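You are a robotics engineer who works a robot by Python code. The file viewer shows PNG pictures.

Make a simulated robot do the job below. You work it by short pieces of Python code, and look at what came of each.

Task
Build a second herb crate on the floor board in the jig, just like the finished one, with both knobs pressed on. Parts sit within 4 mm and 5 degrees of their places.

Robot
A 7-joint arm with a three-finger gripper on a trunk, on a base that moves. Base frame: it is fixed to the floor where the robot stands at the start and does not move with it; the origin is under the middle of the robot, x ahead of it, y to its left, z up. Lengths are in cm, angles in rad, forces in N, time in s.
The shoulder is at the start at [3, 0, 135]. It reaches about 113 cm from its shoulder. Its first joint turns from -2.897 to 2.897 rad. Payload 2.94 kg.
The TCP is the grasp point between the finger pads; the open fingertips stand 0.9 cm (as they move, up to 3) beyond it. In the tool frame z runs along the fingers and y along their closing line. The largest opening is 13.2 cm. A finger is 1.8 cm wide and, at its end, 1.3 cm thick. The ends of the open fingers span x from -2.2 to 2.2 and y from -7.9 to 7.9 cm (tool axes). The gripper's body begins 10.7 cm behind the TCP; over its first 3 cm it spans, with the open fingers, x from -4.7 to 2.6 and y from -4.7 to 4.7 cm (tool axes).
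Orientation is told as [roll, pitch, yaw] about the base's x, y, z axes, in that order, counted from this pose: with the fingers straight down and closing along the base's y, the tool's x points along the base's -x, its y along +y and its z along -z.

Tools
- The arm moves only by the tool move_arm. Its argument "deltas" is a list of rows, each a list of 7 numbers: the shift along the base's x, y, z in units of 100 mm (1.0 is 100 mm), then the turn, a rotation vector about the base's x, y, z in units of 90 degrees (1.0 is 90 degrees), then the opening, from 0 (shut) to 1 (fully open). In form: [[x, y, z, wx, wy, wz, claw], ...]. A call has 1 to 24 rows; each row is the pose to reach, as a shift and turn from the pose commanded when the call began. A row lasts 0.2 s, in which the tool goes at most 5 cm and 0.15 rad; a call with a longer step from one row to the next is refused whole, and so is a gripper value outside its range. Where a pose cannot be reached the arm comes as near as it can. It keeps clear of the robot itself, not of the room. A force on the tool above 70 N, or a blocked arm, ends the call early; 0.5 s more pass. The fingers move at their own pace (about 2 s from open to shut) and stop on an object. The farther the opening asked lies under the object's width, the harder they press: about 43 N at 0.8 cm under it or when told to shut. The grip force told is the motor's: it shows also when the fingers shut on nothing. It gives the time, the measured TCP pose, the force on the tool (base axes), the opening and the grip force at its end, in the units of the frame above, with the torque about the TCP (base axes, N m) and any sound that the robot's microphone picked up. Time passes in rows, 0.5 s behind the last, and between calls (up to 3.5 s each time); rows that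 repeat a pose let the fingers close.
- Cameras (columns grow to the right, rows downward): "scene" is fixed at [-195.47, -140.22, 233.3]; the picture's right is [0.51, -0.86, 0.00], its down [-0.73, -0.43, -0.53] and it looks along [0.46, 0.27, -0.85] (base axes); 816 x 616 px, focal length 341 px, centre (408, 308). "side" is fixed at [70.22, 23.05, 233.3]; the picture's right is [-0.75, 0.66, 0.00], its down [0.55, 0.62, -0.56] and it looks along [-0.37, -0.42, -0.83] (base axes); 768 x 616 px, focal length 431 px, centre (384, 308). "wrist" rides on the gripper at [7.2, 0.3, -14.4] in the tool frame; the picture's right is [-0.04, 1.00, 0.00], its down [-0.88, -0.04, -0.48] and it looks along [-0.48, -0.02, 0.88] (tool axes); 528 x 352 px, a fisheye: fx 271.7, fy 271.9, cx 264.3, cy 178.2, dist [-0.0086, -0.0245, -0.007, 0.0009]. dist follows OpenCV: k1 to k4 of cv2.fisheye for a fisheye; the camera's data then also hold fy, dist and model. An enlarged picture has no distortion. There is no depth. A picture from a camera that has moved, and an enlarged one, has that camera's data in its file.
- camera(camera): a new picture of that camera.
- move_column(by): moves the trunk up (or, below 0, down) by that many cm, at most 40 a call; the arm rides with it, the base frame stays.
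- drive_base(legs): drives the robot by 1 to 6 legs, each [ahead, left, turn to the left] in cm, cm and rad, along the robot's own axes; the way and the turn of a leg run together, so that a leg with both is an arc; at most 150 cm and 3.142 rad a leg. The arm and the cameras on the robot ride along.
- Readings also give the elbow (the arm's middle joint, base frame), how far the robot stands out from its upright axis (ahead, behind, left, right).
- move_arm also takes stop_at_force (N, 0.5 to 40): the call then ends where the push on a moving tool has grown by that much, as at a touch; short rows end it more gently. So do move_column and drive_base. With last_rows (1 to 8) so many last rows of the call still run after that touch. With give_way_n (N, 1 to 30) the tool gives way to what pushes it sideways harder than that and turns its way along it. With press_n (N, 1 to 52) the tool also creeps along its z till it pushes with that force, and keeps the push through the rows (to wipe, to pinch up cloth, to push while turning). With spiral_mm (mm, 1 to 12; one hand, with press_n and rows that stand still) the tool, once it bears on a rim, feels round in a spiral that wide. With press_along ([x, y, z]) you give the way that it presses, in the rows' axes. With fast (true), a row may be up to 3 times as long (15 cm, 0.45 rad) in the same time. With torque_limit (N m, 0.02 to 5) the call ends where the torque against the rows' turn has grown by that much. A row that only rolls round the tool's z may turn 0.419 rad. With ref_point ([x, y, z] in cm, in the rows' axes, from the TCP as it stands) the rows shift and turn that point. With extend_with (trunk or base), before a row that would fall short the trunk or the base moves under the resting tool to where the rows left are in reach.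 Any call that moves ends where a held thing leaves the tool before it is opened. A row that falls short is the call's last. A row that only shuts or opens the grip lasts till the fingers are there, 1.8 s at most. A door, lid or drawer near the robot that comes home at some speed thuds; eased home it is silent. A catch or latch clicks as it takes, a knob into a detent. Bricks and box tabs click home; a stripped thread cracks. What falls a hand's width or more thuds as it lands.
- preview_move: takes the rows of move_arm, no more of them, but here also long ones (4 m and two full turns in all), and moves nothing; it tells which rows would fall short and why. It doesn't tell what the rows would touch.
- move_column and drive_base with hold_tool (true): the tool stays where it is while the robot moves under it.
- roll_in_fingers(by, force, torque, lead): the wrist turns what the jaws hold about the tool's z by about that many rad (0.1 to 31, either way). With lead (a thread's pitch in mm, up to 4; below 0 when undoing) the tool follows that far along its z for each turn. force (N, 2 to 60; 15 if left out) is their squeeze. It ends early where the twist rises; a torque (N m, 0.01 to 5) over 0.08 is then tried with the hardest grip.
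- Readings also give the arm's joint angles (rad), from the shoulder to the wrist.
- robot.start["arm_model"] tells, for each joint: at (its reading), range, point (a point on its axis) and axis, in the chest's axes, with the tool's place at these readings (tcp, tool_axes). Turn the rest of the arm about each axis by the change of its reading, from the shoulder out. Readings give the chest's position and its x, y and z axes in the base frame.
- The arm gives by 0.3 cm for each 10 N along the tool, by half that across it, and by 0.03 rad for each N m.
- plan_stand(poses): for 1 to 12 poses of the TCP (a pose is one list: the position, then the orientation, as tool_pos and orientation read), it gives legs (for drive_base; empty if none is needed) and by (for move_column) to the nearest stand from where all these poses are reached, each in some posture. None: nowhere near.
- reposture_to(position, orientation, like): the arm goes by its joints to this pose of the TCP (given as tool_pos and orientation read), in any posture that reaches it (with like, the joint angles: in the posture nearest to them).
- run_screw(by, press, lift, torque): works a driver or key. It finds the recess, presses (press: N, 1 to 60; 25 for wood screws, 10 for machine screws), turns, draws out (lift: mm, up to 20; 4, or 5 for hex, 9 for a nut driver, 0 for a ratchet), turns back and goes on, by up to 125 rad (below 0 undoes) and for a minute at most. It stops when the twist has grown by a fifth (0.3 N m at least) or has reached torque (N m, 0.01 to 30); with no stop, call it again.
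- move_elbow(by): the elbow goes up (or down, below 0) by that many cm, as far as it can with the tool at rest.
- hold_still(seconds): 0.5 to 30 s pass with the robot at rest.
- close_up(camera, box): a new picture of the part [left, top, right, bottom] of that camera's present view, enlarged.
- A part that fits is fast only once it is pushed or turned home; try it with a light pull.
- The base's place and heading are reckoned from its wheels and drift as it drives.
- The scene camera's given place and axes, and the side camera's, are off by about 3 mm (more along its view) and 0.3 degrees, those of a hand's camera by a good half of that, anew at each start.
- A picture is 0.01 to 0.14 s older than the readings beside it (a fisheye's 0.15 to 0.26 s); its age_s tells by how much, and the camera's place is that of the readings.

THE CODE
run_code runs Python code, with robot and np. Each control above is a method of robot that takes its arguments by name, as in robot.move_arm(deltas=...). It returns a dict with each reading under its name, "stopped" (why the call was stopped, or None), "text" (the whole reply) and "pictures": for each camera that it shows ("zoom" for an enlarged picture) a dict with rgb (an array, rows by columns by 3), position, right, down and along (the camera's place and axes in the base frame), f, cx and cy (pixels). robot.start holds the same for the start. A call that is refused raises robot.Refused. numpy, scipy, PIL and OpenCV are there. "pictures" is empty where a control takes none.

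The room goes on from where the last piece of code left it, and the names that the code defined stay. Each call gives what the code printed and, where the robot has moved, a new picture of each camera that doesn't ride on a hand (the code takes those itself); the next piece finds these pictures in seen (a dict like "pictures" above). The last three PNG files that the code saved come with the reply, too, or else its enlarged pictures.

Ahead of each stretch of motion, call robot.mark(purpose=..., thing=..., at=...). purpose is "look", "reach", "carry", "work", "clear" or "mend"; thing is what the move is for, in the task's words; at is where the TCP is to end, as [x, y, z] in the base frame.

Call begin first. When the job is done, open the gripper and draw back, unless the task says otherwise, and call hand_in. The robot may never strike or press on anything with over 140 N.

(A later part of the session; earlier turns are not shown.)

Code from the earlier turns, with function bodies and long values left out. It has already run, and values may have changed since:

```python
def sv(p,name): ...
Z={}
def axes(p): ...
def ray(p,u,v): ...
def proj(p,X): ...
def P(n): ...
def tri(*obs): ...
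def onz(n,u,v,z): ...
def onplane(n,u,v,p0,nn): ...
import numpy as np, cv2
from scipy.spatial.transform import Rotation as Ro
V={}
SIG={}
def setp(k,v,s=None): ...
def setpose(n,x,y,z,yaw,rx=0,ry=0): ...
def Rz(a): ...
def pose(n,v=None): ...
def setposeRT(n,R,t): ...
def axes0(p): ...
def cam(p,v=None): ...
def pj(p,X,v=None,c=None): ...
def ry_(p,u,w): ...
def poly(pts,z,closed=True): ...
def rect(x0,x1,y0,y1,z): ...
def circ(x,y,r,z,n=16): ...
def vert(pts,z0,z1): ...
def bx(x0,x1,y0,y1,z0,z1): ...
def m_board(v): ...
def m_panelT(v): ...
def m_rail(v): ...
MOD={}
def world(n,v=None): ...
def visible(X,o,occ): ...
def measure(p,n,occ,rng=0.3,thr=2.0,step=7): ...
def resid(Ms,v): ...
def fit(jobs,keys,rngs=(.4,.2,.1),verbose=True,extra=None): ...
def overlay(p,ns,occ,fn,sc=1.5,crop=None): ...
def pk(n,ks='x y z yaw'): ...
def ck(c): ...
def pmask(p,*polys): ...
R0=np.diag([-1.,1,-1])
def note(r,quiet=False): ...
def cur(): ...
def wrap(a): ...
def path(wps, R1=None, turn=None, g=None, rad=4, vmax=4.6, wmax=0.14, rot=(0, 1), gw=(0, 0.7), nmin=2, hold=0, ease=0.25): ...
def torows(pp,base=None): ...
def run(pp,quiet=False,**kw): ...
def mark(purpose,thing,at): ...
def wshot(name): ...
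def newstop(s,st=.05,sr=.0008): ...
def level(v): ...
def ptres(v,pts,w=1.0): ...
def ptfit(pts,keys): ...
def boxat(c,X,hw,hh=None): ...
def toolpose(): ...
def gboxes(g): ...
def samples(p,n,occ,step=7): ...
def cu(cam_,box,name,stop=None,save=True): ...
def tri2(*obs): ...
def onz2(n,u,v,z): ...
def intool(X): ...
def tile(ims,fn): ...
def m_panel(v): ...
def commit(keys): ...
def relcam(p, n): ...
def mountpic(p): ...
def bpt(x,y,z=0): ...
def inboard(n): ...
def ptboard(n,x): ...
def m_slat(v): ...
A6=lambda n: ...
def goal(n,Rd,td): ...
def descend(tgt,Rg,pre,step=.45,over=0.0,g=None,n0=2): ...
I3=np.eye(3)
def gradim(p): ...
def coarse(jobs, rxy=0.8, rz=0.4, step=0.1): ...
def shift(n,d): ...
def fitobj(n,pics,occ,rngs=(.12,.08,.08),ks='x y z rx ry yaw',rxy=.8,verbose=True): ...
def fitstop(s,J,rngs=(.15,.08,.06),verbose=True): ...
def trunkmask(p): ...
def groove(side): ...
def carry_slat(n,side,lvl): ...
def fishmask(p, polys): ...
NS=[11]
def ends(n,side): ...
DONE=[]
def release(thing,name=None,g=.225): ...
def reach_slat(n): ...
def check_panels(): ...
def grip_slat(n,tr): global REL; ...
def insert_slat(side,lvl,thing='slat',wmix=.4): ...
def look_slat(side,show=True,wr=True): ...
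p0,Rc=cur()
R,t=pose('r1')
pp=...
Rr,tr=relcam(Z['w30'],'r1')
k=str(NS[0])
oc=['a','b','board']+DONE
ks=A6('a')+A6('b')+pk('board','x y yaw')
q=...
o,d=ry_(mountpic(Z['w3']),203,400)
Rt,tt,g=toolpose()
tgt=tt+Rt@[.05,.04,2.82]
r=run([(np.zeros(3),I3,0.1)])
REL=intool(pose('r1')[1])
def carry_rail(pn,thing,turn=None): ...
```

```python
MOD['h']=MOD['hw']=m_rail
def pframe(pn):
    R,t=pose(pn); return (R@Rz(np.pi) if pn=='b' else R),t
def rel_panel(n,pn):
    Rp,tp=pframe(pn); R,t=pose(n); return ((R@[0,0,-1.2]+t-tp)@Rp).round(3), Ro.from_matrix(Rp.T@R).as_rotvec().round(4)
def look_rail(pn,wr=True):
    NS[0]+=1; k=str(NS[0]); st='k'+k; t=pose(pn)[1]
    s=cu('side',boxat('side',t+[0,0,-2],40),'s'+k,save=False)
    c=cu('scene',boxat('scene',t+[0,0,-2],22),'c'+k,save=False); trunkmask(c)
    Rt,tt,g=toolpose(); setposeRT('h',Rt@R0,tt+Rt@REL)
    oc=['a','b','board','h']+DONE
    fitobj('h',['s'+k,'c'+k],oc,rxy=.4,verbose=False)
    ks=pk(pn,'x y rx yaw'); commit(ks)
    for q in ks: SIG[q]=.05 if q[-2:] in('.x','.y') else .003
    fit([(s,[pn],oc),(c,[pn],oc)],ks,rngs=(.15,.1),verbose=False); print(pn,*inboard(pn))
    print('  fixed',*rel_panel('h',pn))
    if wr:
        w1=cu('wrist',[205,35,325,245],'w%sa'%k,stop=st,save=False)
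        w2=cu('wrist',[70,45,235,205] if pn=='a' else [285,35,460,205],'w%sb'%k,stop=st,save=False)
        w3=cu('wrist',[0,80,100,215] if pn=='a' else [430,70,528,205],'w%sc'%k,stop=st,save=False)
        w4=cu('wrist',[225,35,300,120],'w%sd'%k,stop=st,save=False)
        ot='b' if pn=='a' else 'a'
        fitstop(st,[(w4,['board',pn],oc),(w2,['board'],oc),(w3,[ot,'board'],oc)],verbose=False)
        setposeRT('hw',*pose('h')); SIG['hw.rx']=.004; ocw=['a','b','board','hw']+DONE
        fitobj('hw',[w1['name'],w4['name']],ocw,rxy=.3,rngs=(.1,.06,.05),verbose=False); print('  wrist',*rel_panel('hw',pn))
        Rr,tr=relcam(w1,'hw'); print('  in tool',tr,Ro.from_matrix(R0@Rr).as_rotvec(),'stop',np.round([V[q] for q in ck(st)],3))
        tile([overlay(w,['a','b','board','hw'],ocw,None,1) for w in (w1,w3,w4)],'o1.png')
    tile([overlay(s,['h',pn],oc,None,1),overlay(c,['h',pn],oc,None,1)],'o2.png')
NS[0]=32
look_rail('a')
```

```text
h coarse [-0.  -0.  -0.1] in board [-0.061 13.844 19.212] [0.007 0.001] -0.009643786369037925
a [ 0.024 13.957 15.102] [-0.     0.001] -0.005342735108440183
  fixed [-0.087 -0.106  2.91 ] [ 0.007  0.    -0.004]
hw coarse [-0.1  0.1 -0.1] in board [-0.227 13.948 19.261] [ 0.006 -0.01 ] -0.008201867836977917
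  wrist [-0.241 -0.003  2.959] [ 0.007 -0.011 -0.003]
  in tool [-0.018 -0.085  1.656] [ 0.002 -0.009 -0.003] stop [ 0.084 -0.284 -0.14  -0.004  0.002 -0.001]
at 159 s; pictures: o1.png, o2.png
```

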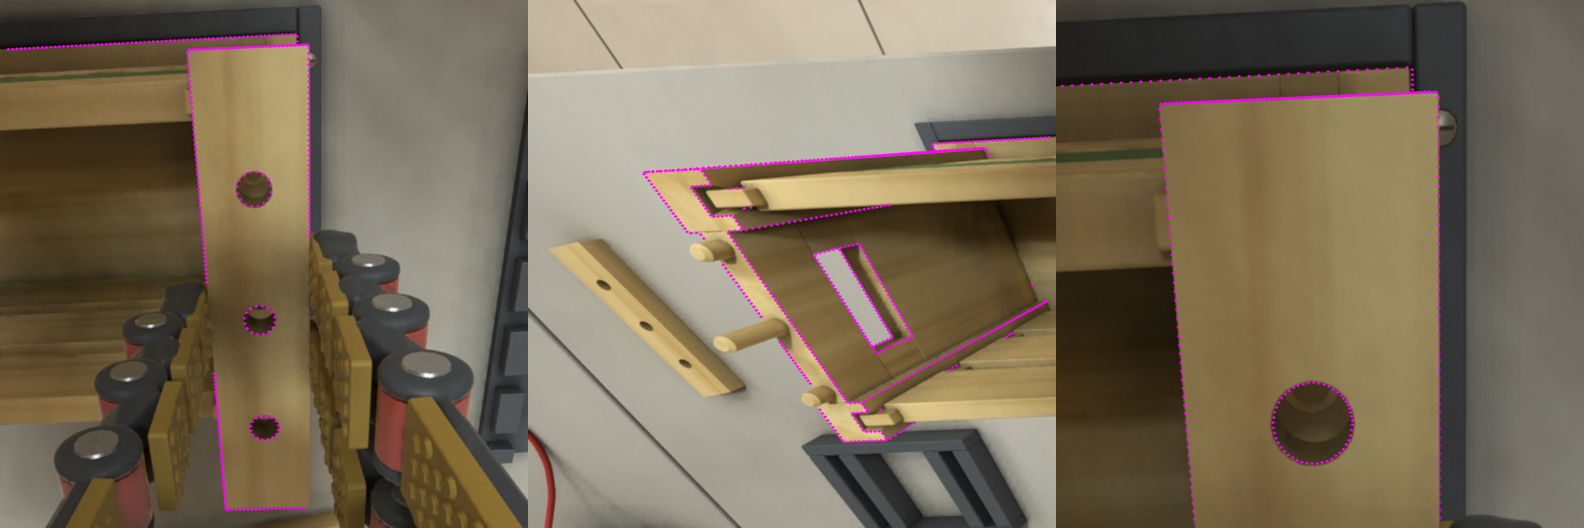

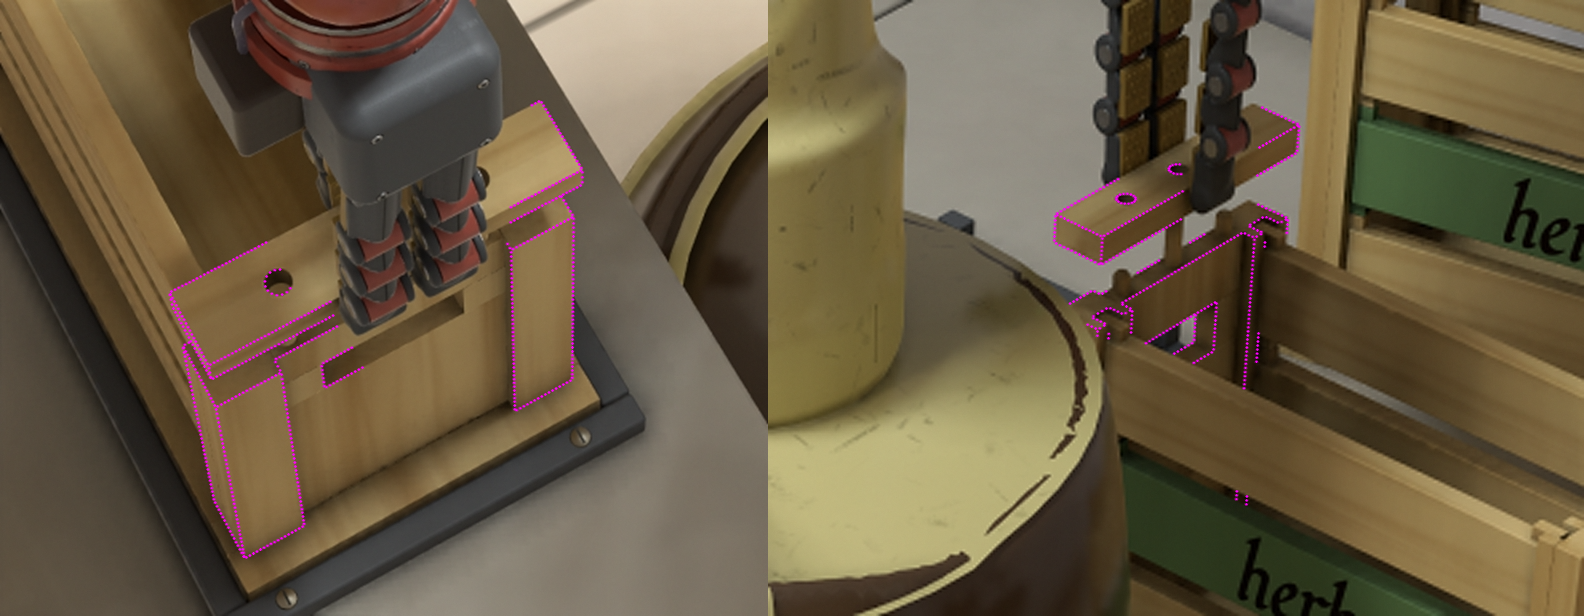

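```python
def pegview(pn,n,st):
    Rp,tp=pframe(pn); ims=[]
    for i,(bxx,x,z) in enumerate([([246,86,276,116],-3.6,.8),([248,141,278,171],0,2.1)]):
        w=cu('wrist',bxx,'wp%d'%i,stop=st,save=False)
        im=np.clip((w['rgb']/255.)**.7*330,0,255).astype(np.uint8).copy()
        for rr,zz,col in [(.27,z,(255,0,255)),(.4,z-.25,(0,255,255))]:
            a=np.linspace(0,2*np.pi,24); X=np.stack([x+rr*np.cos(a),rr*np.sin(a),zz+0*a],1)@Rp.T+tp
            for u in pj(w,X): cv2.circle(im,(int(u[0]),int(u[1])),1,col,-1)
        R,t=pose(n)
        for zz in (0,-1.2):
            X=np.stack([x+.44*np.cos(a),.44*np.sin(a),zz+0*a],1)@R.T+t
            for u in pj(w,X): cv2.circle(im,(int(u[0]),int(u[1])),1,(0,0,255),-1)
        ims.append(im); print(w['f']/np.linalg.norm(tp-cam(w)[1]),'px/cm')
    tile(ims,'o1.png')
pegview('a','hw','k33')
```

```text
92.11266728876937 px/cm
92.11266728876937 px/cm
at 159 s; pictures: o1.png
```

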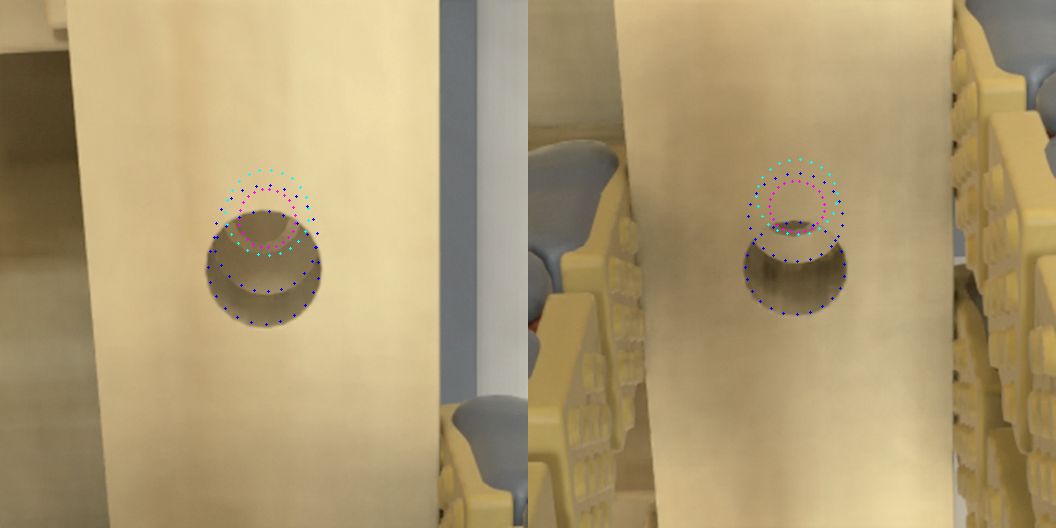

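```python
r=note(robot.hold_still(seconds=0.8))
look_rail('a')
pegview('a','hw','k%d'%NS[0])
```

```text
t 160.1 pos [40.06, -20.35, 109.09] ori [0.003, 0.001, -0.207] F [0.2, -0.2, -0.2] T [0.0, 0.01, 0.03] grip 2.81 42.2 stop: None
    ['mean force: [0.06, -0.01, -0.35]']
h coarse [-0.  -0.  -0.1] in board [-0.068 13.836 19.213] [0.006 0.   ] -0.009830133767707834
a [ 0.025 13.954 15.102] [0.001 0.001] -0.0057845878204361755
  fixed [-0.095 -0.109  2.911] [ 0.006 -0.    -0.004]
hw coarse [-0.1  0.  -0. ] in board [-0.168 13.819 19.254] [ 0.006 -0.011] -0.008003972576366881
  wrist [-0.182 -0.127  2.952] [ 0.005 -0.011 -0.002]
  in tool [-0.018 -0.085  1.653] [ 0.002 -0.009 -0.003] stop [-0.051 -0.215 -0.089 -0.004  0.002 -0.001]
92.2487623034055 px/cm
92.2487623034055 px/cm
at 160 s; pictures: scene, side, o2.png, o1.png
```

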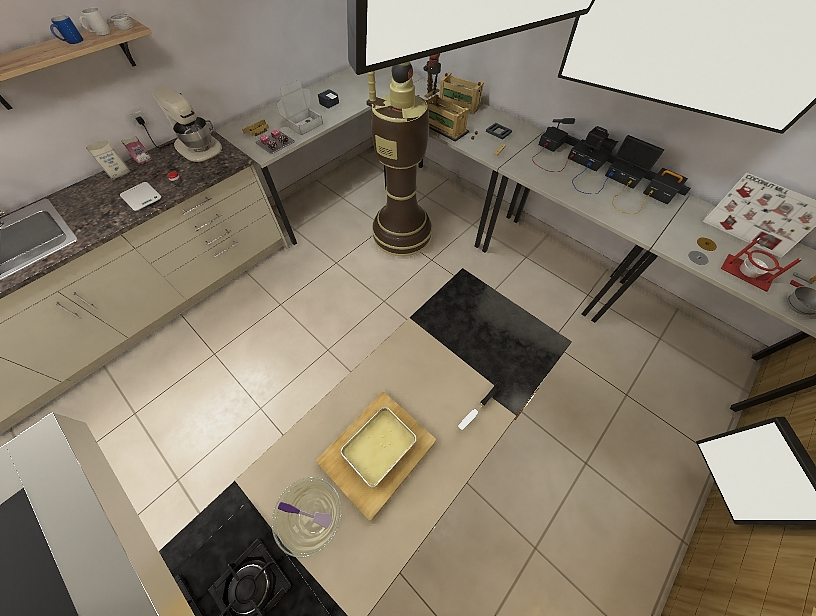

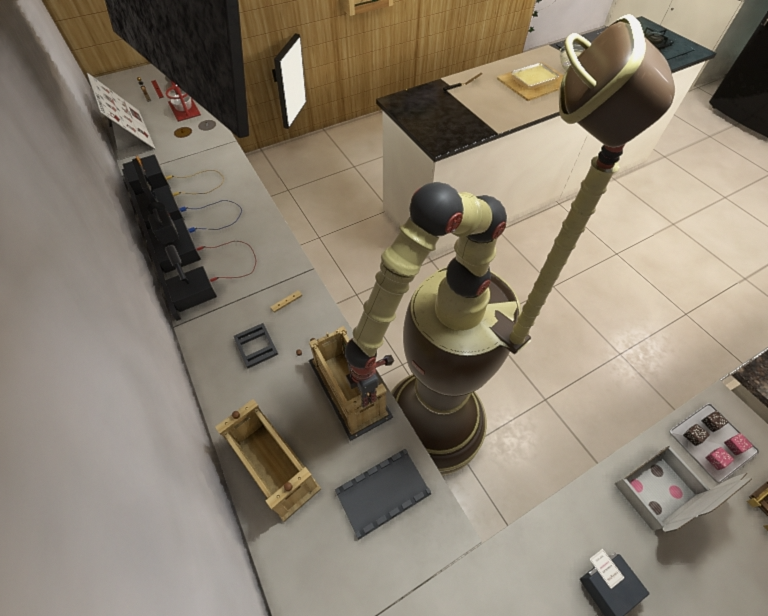

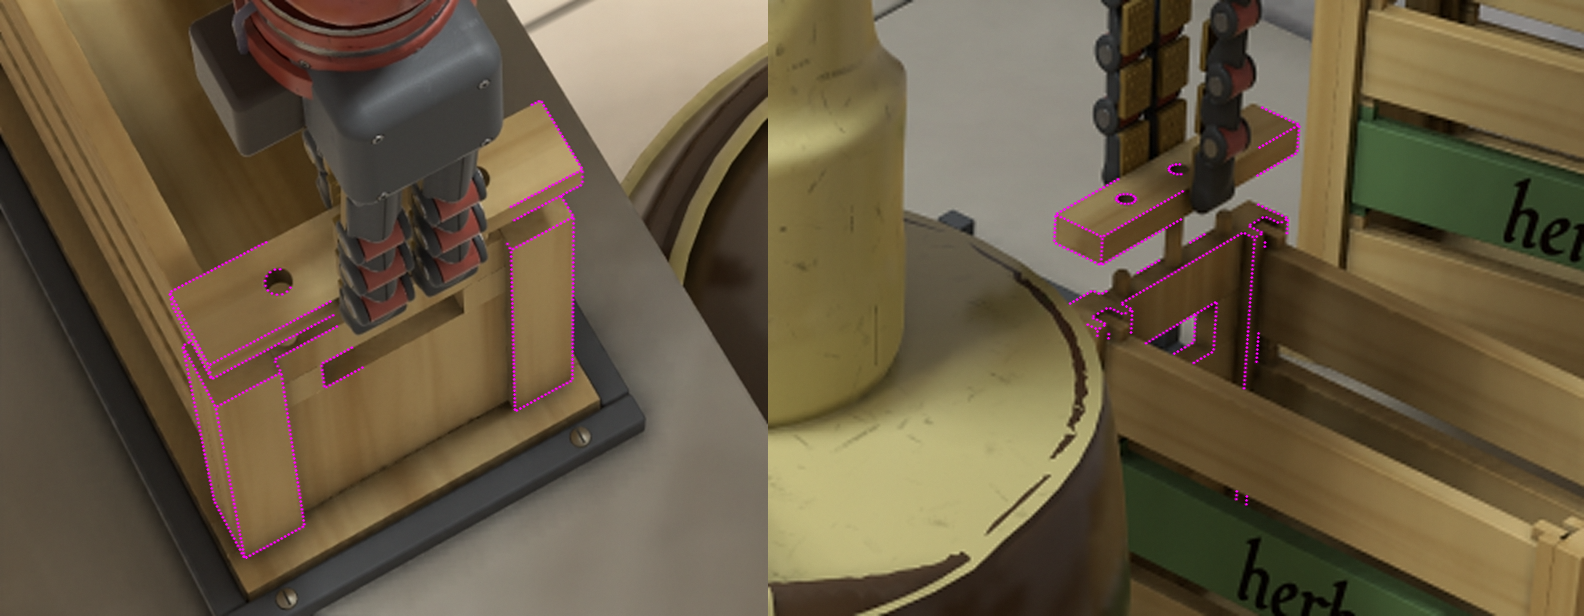

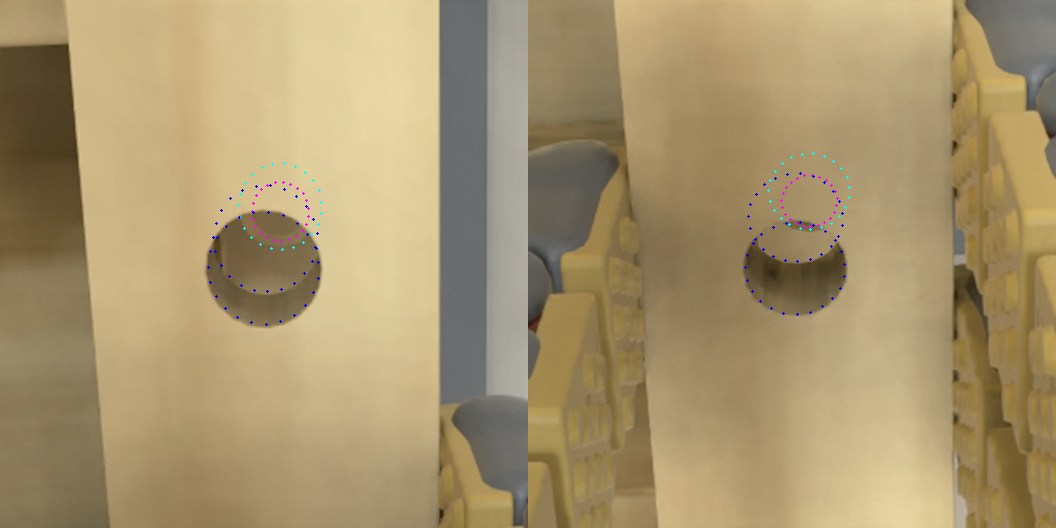

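```python
Rp,tp=pframe('a'); p0,Rc=cur()
tgt=p0+Rp@[.115,.09,-2.92]
mark('carry','first cap rail',tgt)
r=run(descend(tgt,Rz(.003)@Rc,2.55,step=.3,over=.15),stop_at_force=8); print(tgt)
look_rail('a')
```

```text
t 162.6 pos [40.2, -20.06, 106.14] ori [0.001, 0.001, -0.207] F [-0.7, -0.4, 4.0] T [-0.07, 0.07, -0.03] grip 2.81 42.2 stop: None
    ["joints allow a turn about the tool's z of: [2.793, -3.142]"]
[ 40.19  -20.283 106.17 ]
h coarse [-0.  -0.1 -0. ] in board [ 0.022 13.99  16.318] [0.003 0.   ] -0.01016428034787011
a [ 0.032 13.978 15.102] [-0.     0.001] -0.006428644655233972
  fixed [-0.011  0.015  0.016] [ 0.003 -0.    -0.004]
hw coarse [0.  0.  0.1] in board [ 0.    13.951 16.434] [ 0.002 -0.005] -0.009868511557016516
  wrist [-0.026 -0.024  0.132] [ 0.003 -0.005 -0.003]
  in tool [-0.024 -0.085  1.663] [-0.002 -0.006 -0.003] stop [-0.053 -0.08  -0.063 -0.003  0.004  0.   ]
at 163 s; pictures: scene, side, o1.png, o2.png
```

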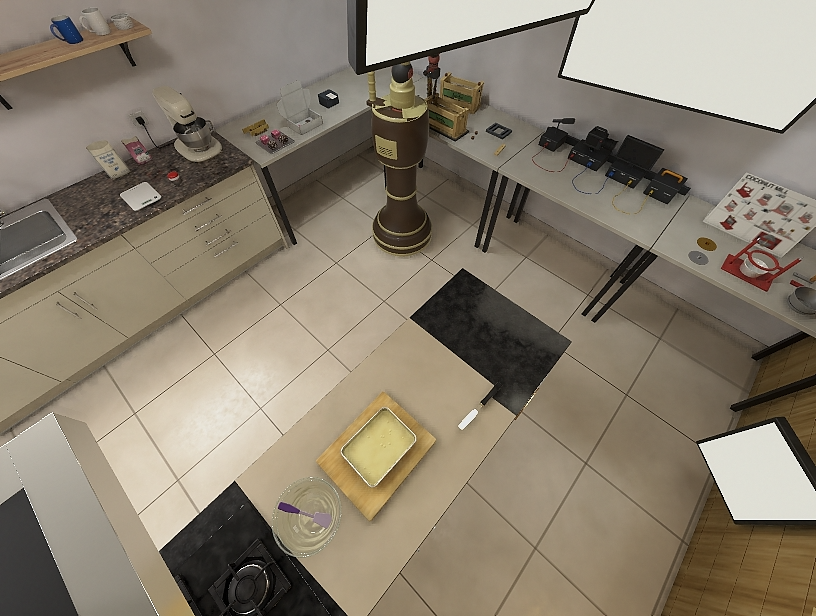

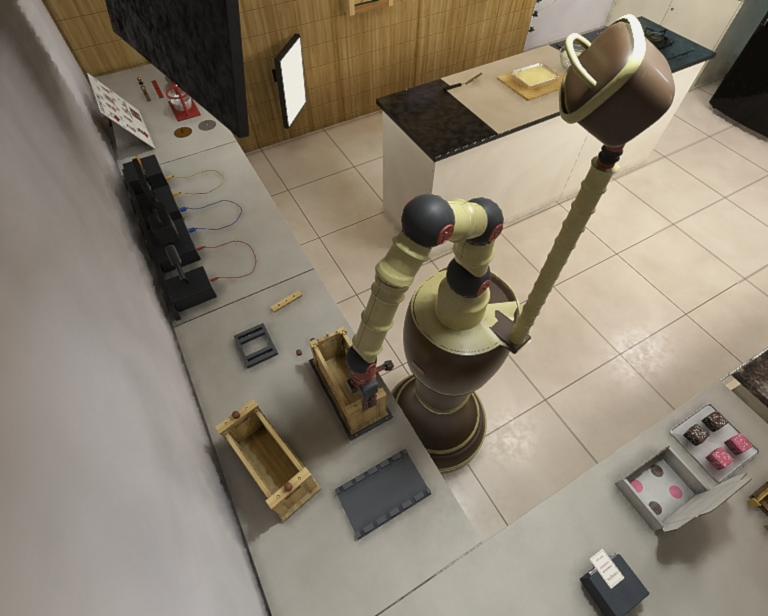

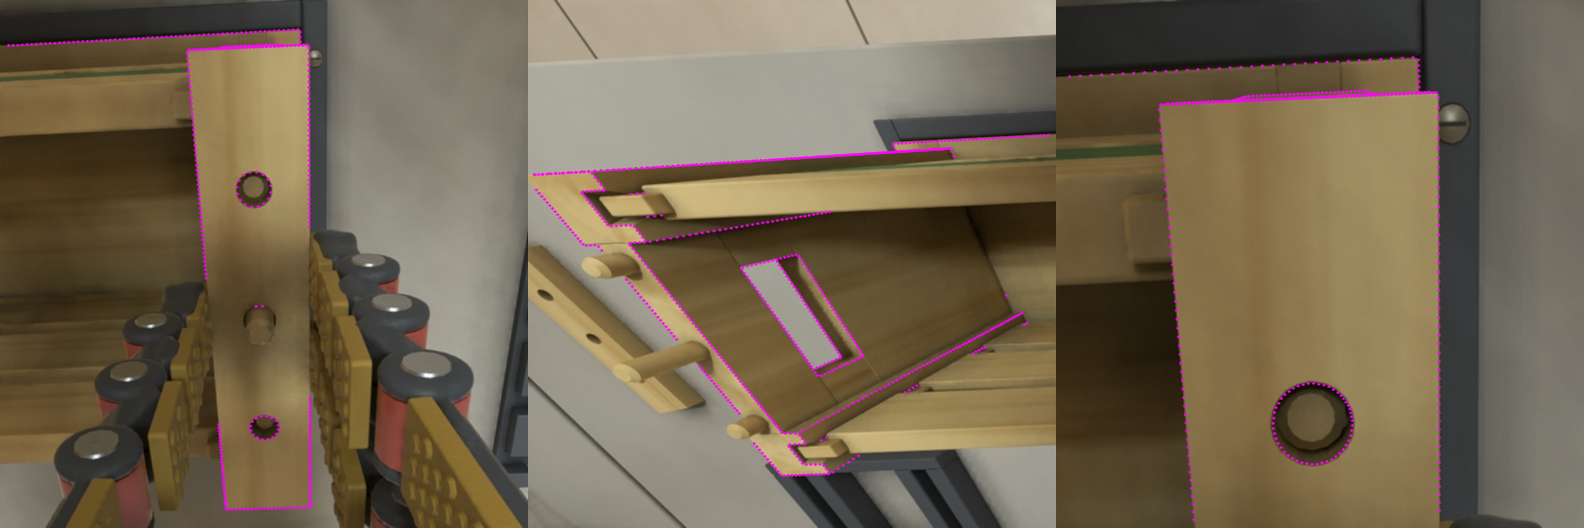

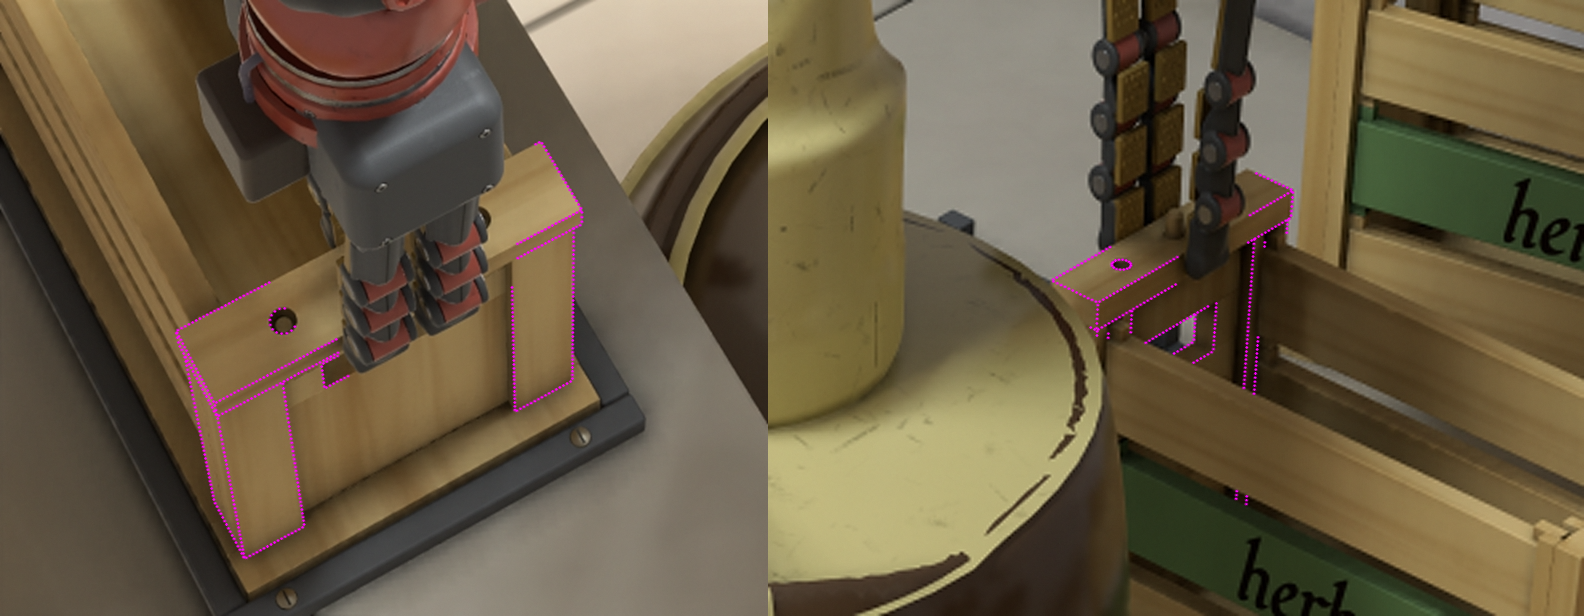

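```python
release('first cap rail','ra',g=.35)
p0,Rc=cur(); R,t=pose('r2')
mark('reach','second cap rail',t+[0,0,1.6])
pp=path([np.array([*p0[:2],111.5]),bpt(2,-23,22.5),t+[0,0,11],t+[0,0,4.2]],Rz(V['r2.yaw']),rad=4.5,rot=(.2,.8),ease=.3,hold=2); print(len(pp))
r=run(pp); print(t+[0,0,4.2],r['joint angles'])
cu('wrist',[195,60,335,250],'w40',stop='k40',save=False)
fitstop('k40',[(Z['w40'],['r2'],[])])
Rr,tr=relcam(Z['w40'],'r2'); print(tr,Ro.from_matrix(R0@Rr).as_rotvec(),intool(pose('r2')[1]))
tile([overlay(Z['w40'],['r2'],[],None,1)],'o1.png')
NS[0]=41; check_panels()
```

```text
t 164.4 pos [40.21, -20.01, 106.14] ori [0.001, 0.003, -0.207] F [-0.4, -0.1, -0.3] T [0.04, 0.01, 0.0] grip 4.57 0.0 stop: None
    ['mean force: [0.06, -0.32, 0.44]', "joints allow a turn about the tool's z of: [2.793, -3.142]"]
23
t 169.9 pos [32.79, -81.06, 91.7] ori [0.0, -0.002, -0.047] F [0.2, -0.6, -0.3] T [0.01, 0.0, 0.03] grip 4.57 0.1 stop: None
    ['mean force: [0.04, -0.11, 0.15]', "joints allow a turn about the tool's z of: [4.014, -1.92]"]
[ 32.739 -81.135  91.775] [1.082, 0.888, 0.518, 1.068, 0.005, 0.661, -1.037]
k40.t0=-0.1191(0.0704)  k40.t1=-0.2356(0.0559)  k40.t2=-0.1014(0.0251)  k40.r0=-0.0007(0.0026)  k40.r1=-0.0005(0.0034)  k40.r2=0.0002(0.0019)
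w40/r2 n187 0.09
[-0.044  0.059  3.971] [-0.004  0.001  0.002] [ 0.056 -0.078  4.125]
at 170 s; pictures: scene, side, o1.png, o3.png
```

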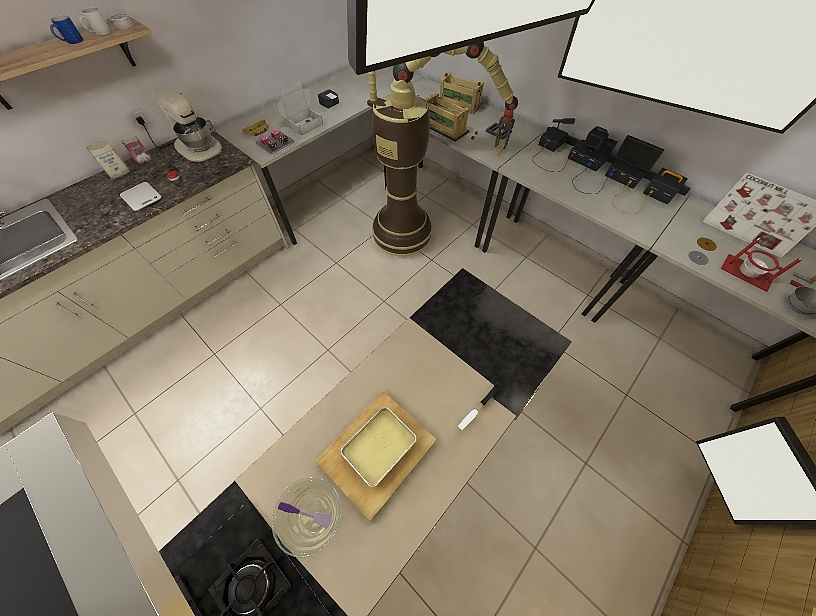

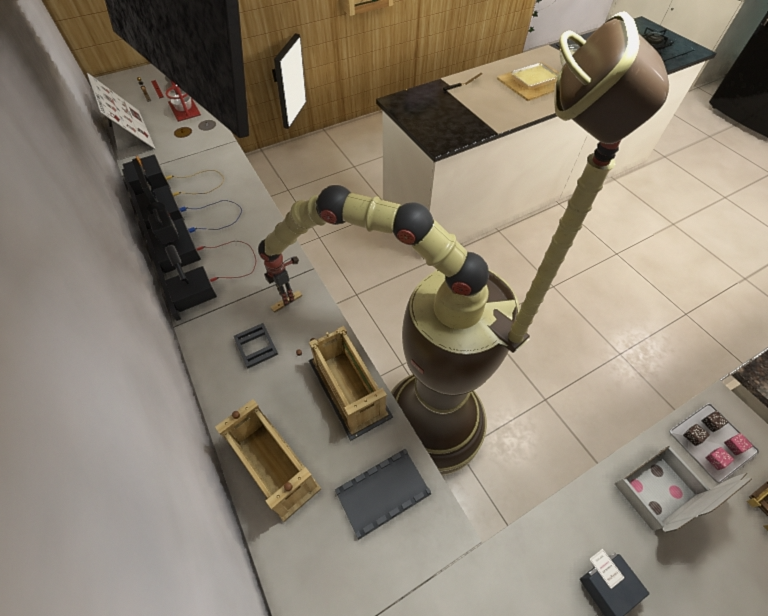

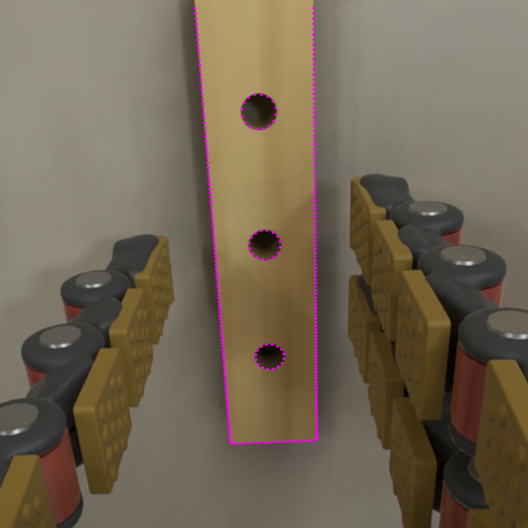

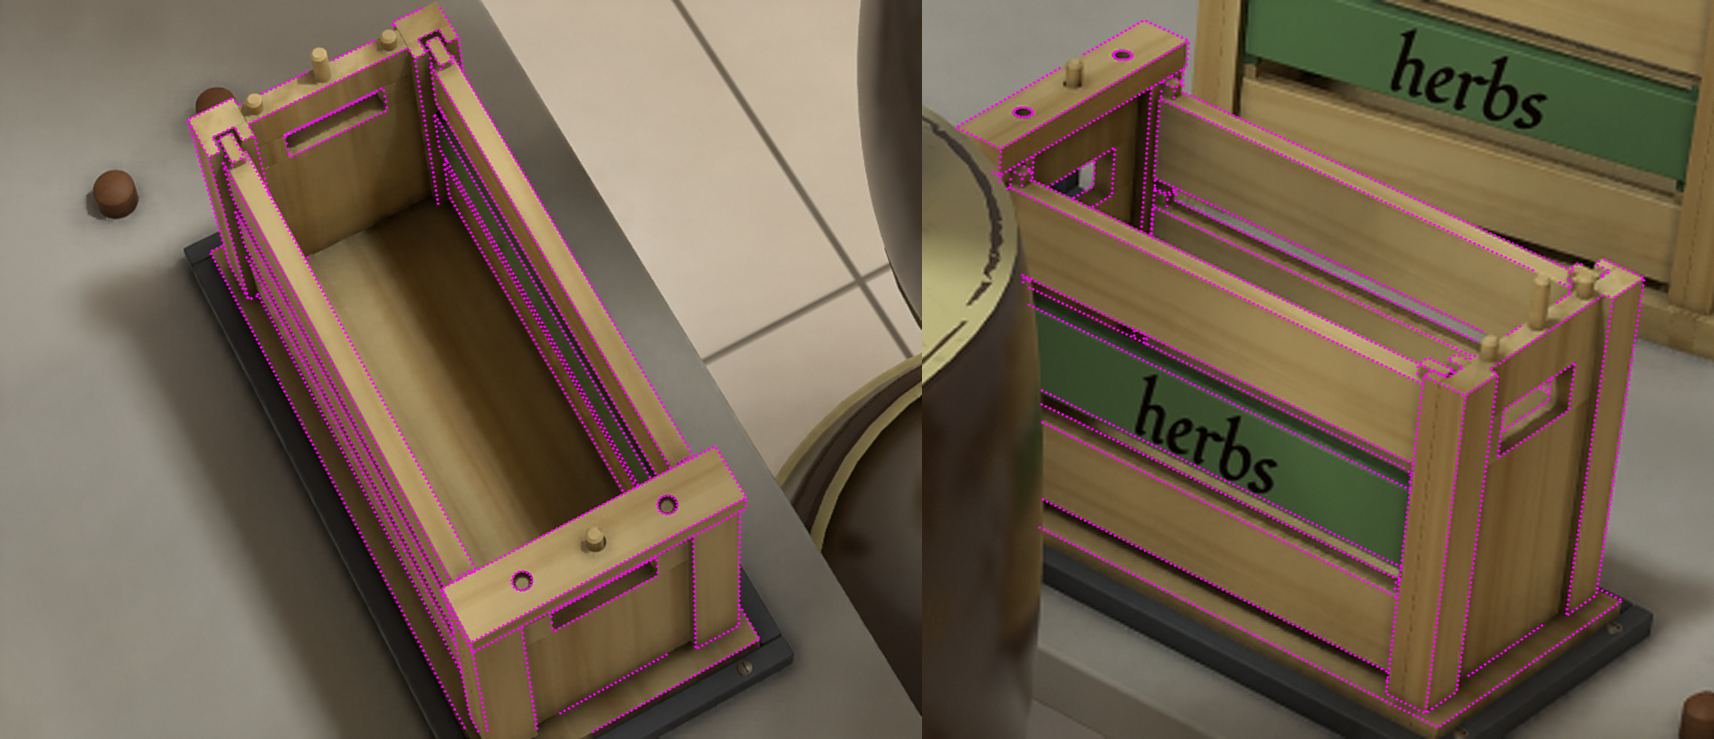

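```python
Rt,tt,g=toolpose()
tgt=tt+Rt@[0,.05,2.48]
r=run(path([tgt],None,vmax=1.2,g=.3),stop_at_force=6); print(tgt)
r=run([(np.zeros(3),I3,0.1)])
assert 2.5<r['grip_width']<3.0 and r['finger_force']>25
REL=intool(pose('r2')[1]); print(REL); REL[1]=0
carry_rail('b','second cap rail')
look_rail('b')
```

```text
t 171.2 pos [32.79, -81.16, 89.04] ori [0.005, 0.002, -0.049] F [0.5, 0.9, -0.6] T [-0.01, -0.03, 0.01] grip 3.96 0.1 stop: None
    ["joints allow a turn about the tool's z of: [4.014, -1.92]"]
[ 32.797 -81.01   89.22 ]
t 172.4 pos [32.82, -81.32, 89.16] ori [0.005, 0.004, -0.049] F [-0.3, 0.4, -0.6] T [-0.01, -0.01, 0.01] grip 2.79 43.1 stop: None
    ['mean force: [-0.02, 0.12, 0.08]', "joints allow a turn about the tool's z of: [4.014, -1.92]"]
[0.084 0.173 1.586]
18
t 176.1 pos [34.59, -47.31, 109.09] ori [-0.003, -0.006, -0.195] F [0.1, -0.1, 0.6] T [0.0, 0.0, 0.01] grip 2.79 43.3 stop: None
    ['mean force: [-0.18, -0.23, -0.45]', "joints allow a turn about the tool's z of: [3.491, -2.443]"]
[ 34.61  -47.619 108.949]
h coarse [ 0.1 -0.2 -0. ] in board [ -0.016 -13.886  19.343] [-0.005 -0.009] 0.004510458942376096
b [ -0.081 -14.034  15.103] [ 0.002 -0.001] -3.1381600978205886
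  fixed [0.08  0.147 3.04 ] [-0.007 -0.007  0.001]
hw coarse [ 0.  -0.2 -0.2] in board [ -0.013 -14.061  19.224] [-0.006 -0.017] 0.006049684298979004
  wrist [ 0.092 -0.028  2.921] [-0.007 -0.015  0.003]
  in tool [-0.045 -0.078  1.518] [-0.01  -0.008 -0.001] stop [-0.421 -0.209  0.099 -0.004  0.007  0.002]
at 176 s; pictures: scene, side, o1.png, o2.png
```

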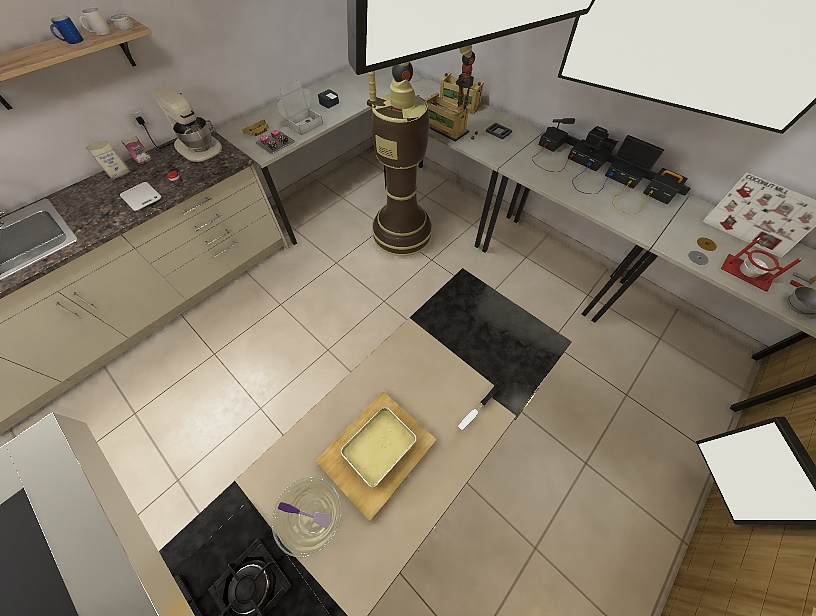

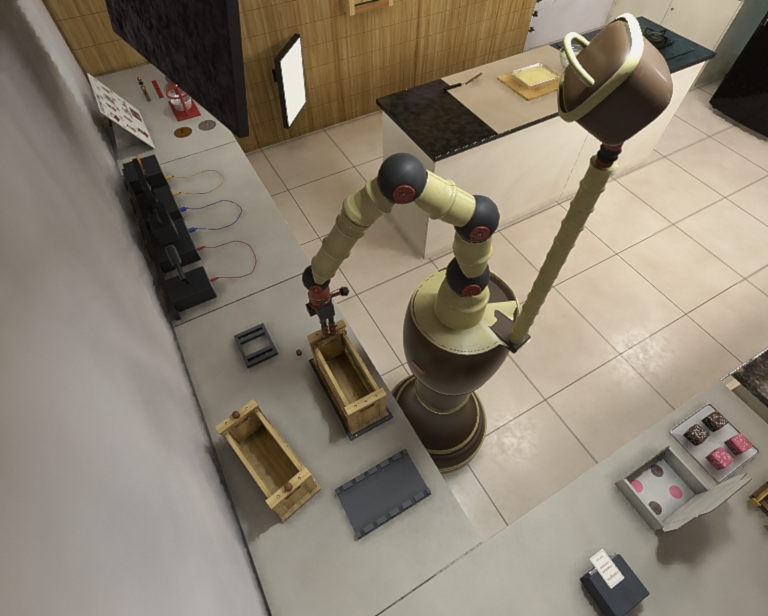

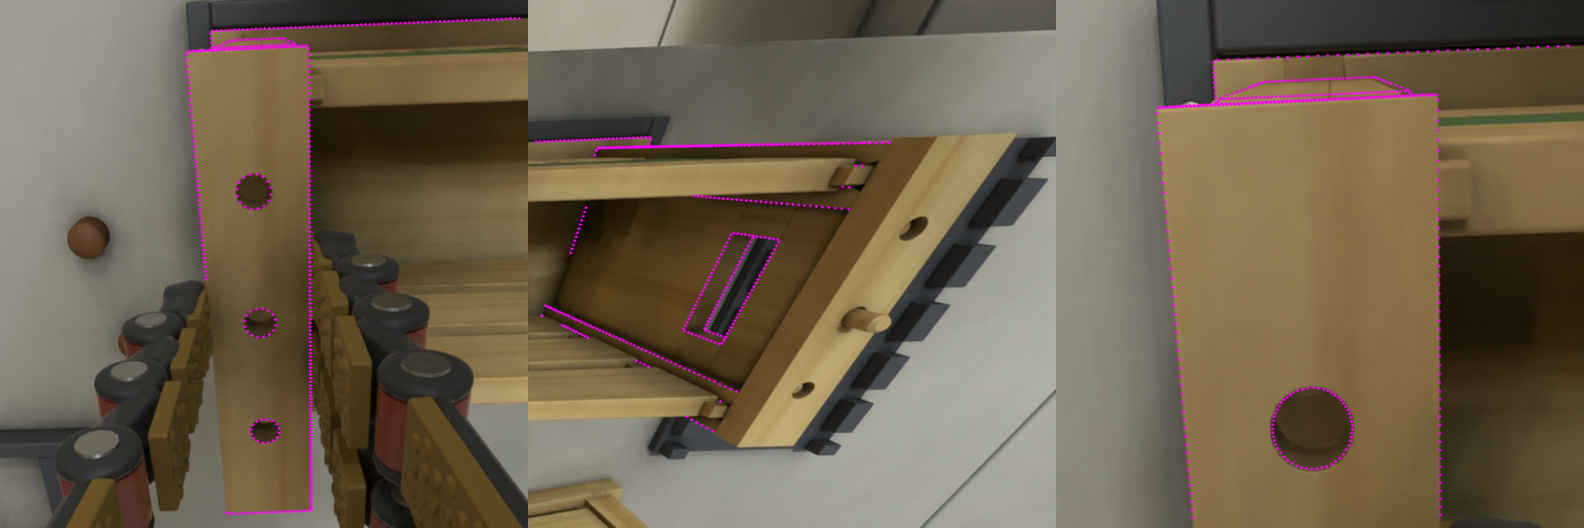

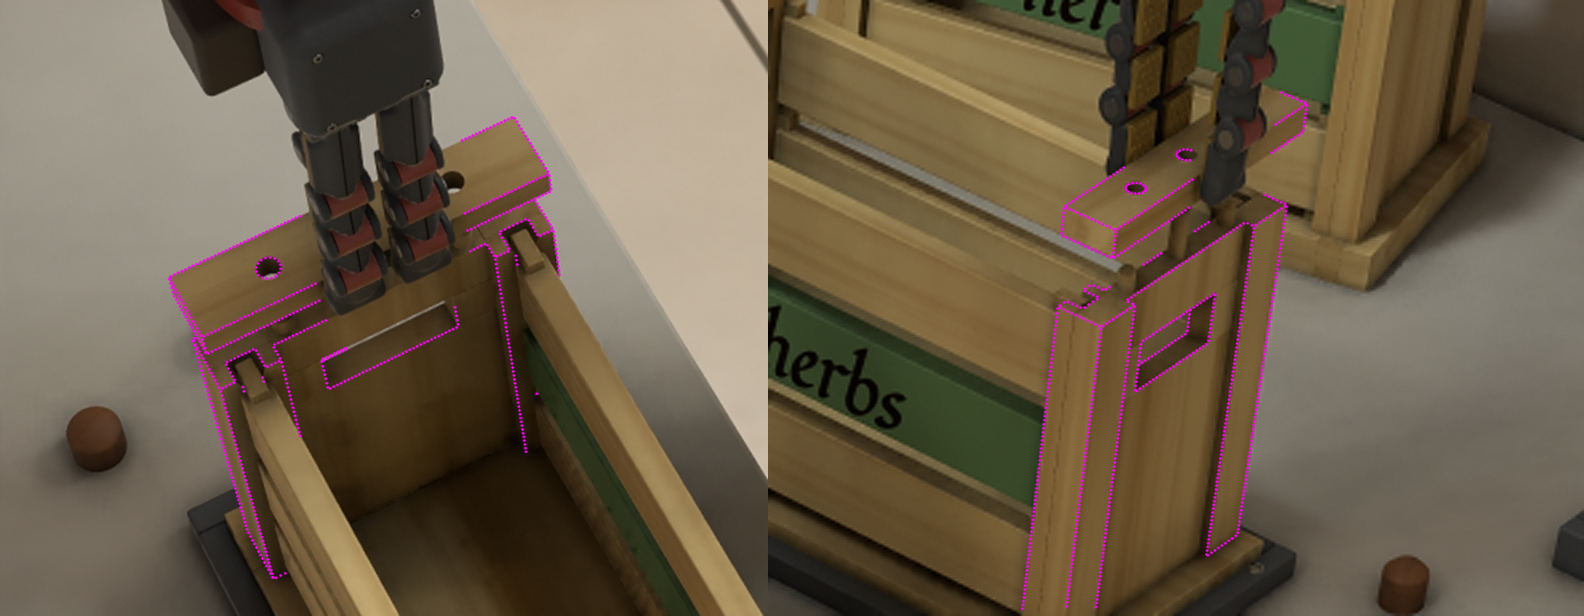

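```python
Rp,tp=pframe('b'); p0,Rc=cur()
tgt=p0+Rp@[-.065,-.10,-.5]
Rg=Ro.from_rotvec(Rp@[.004,.006,0]).as_matrix()@Rc
r=run(path([tgt],Rg,nmin=3,hold=2)); print(tgt)
look_rail('b')
pegview('b','hw','k%d'%NS[0])
```

```text
t 177.2 pos [34.6, -47.5, 108.38] ori [0.004, 0.001, -0.198] F [0.8, 0.4, -0.1] T [0.01, -0.01, -0.01] grip 2.79 42.9 stop: None
    ['mean force: [0.31, 0.01, -0.43]', "joints allow a turn about the tool's z of: [3.491, -2.443]"]
[ 34.507 -47.394 108.59 ]
h coarse [ 0.1 -0.1  0.2] in board [  0.023 -13.952  18.829] [ 0.003 -0.001] 0.004264676003499225
b [ -0.082 -14.037  15.103] [ 0.001 -0.001] -3.1381108526025794
  fixed [0.109 0.092 2.525] [0.002 0.001 0.001]
hw coarse [ 0.1 -0.1 -0.1] in board [  0.1   -14.014  18.857] [ 0.003 -0.003] 0.007534037118137753
  wrist [0.19  0.028 2.553] [ 0.001 -0.002  0.004]
  in tool [-0.042 -0.078  1.516] [-0.004 -0.008 -0.001] stop [-0.199  0.069 -0.073  0.003  0.003 -0.002]
94.9714733046362 px/cm
94.9714733046362 px/cm
at 177 s; pictures: scene, side, o2.png, o1.png
```

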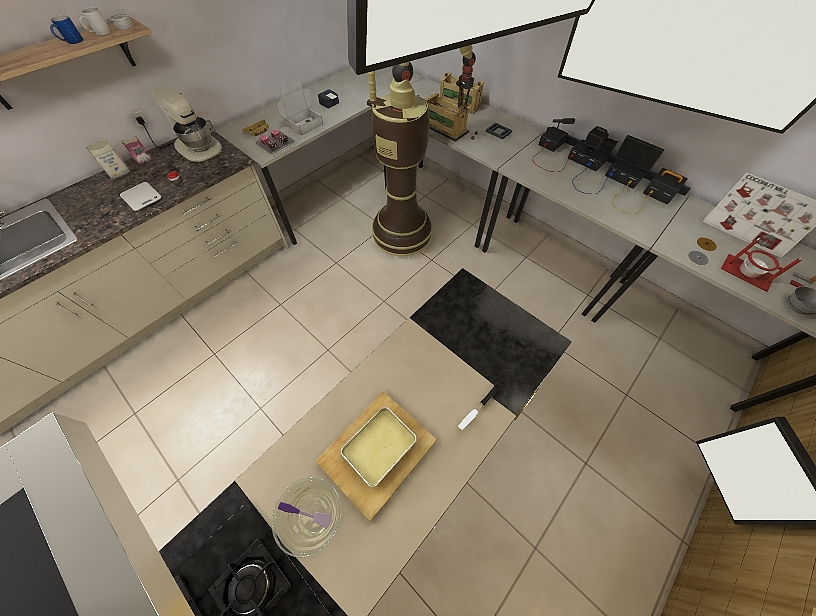

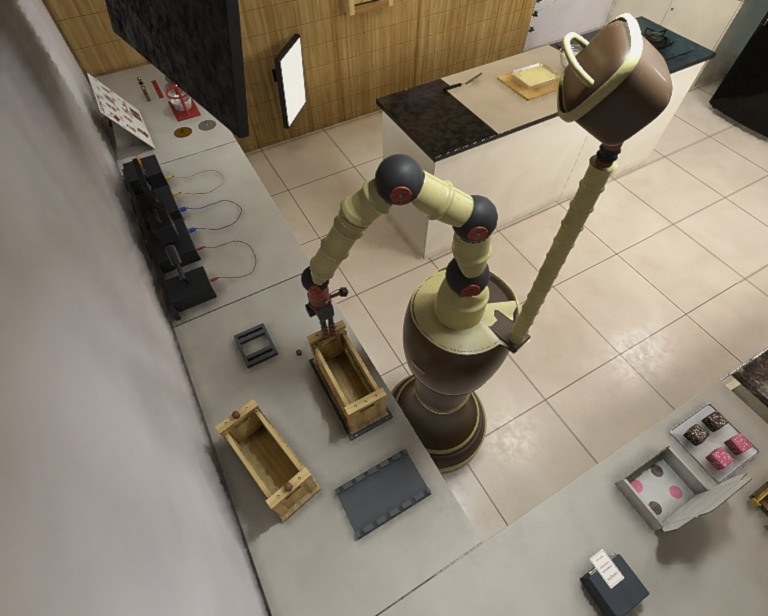

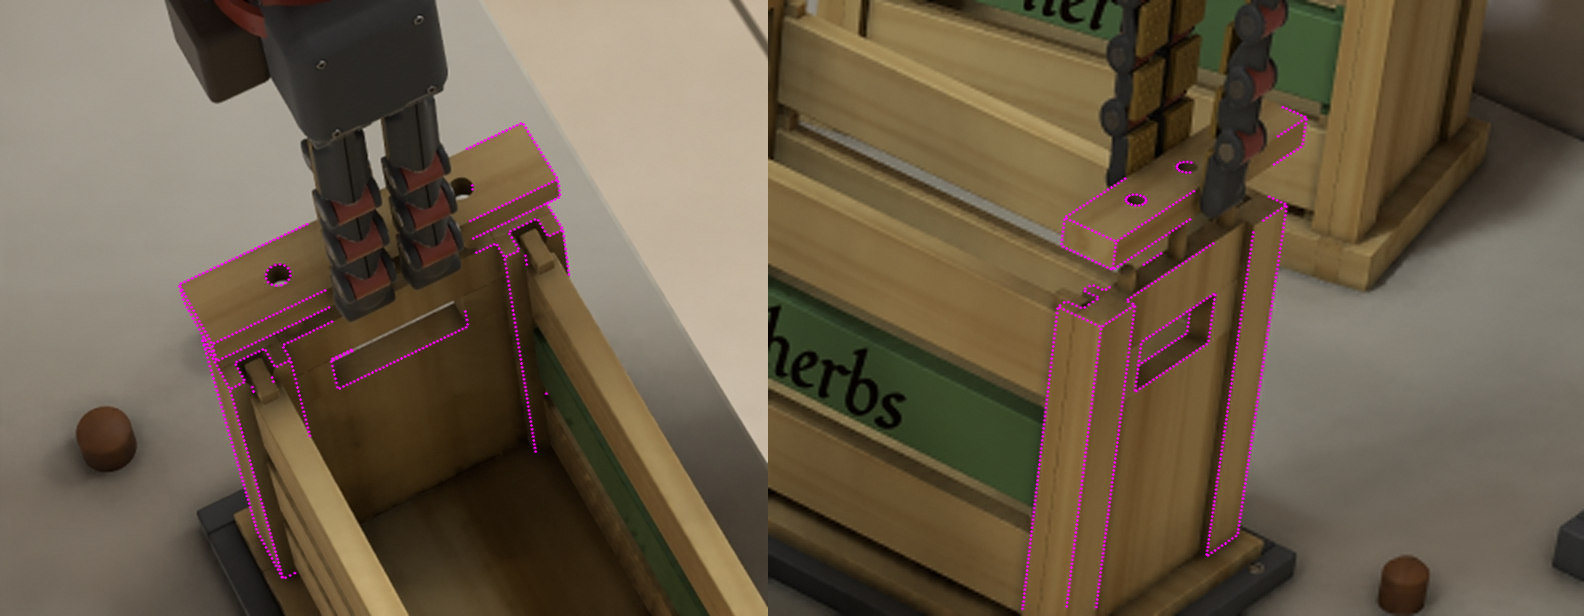

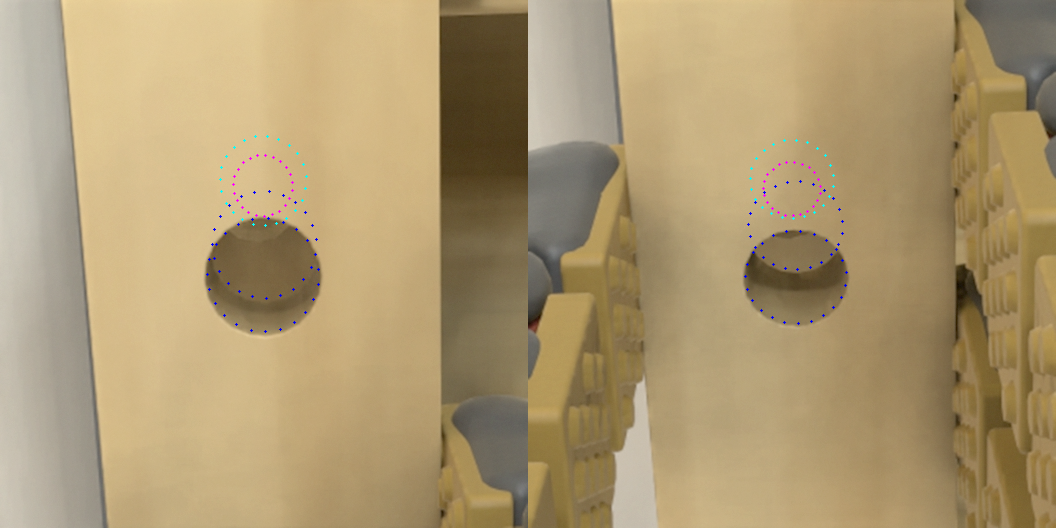

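```python
p0,Rc=cur()
tgt=p0+Rp@[-.10,-.09,-2.53]
mark('carry','second cap rail',tgt)
r=run(descend(tgt,Rc,2.35,step=.3,over=.15),stop_at_force=8); print(tgt)
look_rail('b')
```

```text
t 179.8 pos [34.6, -47.72, 105.9] ori [0.008, 0.005, -0.198] F [-0.9, 0.2, 7.4] T [0.15, 0.05, 0.01] grip 2.79 42.8 stop: None
    ["joints allow a turn about the tool's z of: [3.491, -2.443]"]
[ 34.488 -47.565 105.85 ]
h coarse [-0.  -0.1  0.2] in board [ -0.043 -14.191  16.325] [ 0.005 -0.   ] 0.003990547443899062
b [ -0.087 -14.109  15.103] [ 0.003 -0.001] -3.137295021885421
  fixed [ 0.044 -0.076  0.022] [ 0.002  0.001 -0.   ]
hw coarse [ 0.  -0.1 -0.1] in board [ -0.033 -14.279  16.204] [ 0.005 -0.008] 0.0066885490966067775
  wrist [ 0.062 -0.165 -0.099] [ 0.002 -0.006  0.002]
  in tool [-0.043 -0.078  1.505] [-0.008 -0.008 -0.   ] stop [-0.211 -0.158  0.055 -0.001  0.005  0.001]
at 180 s; pictures: scene, side, o1.png, o2.png
```

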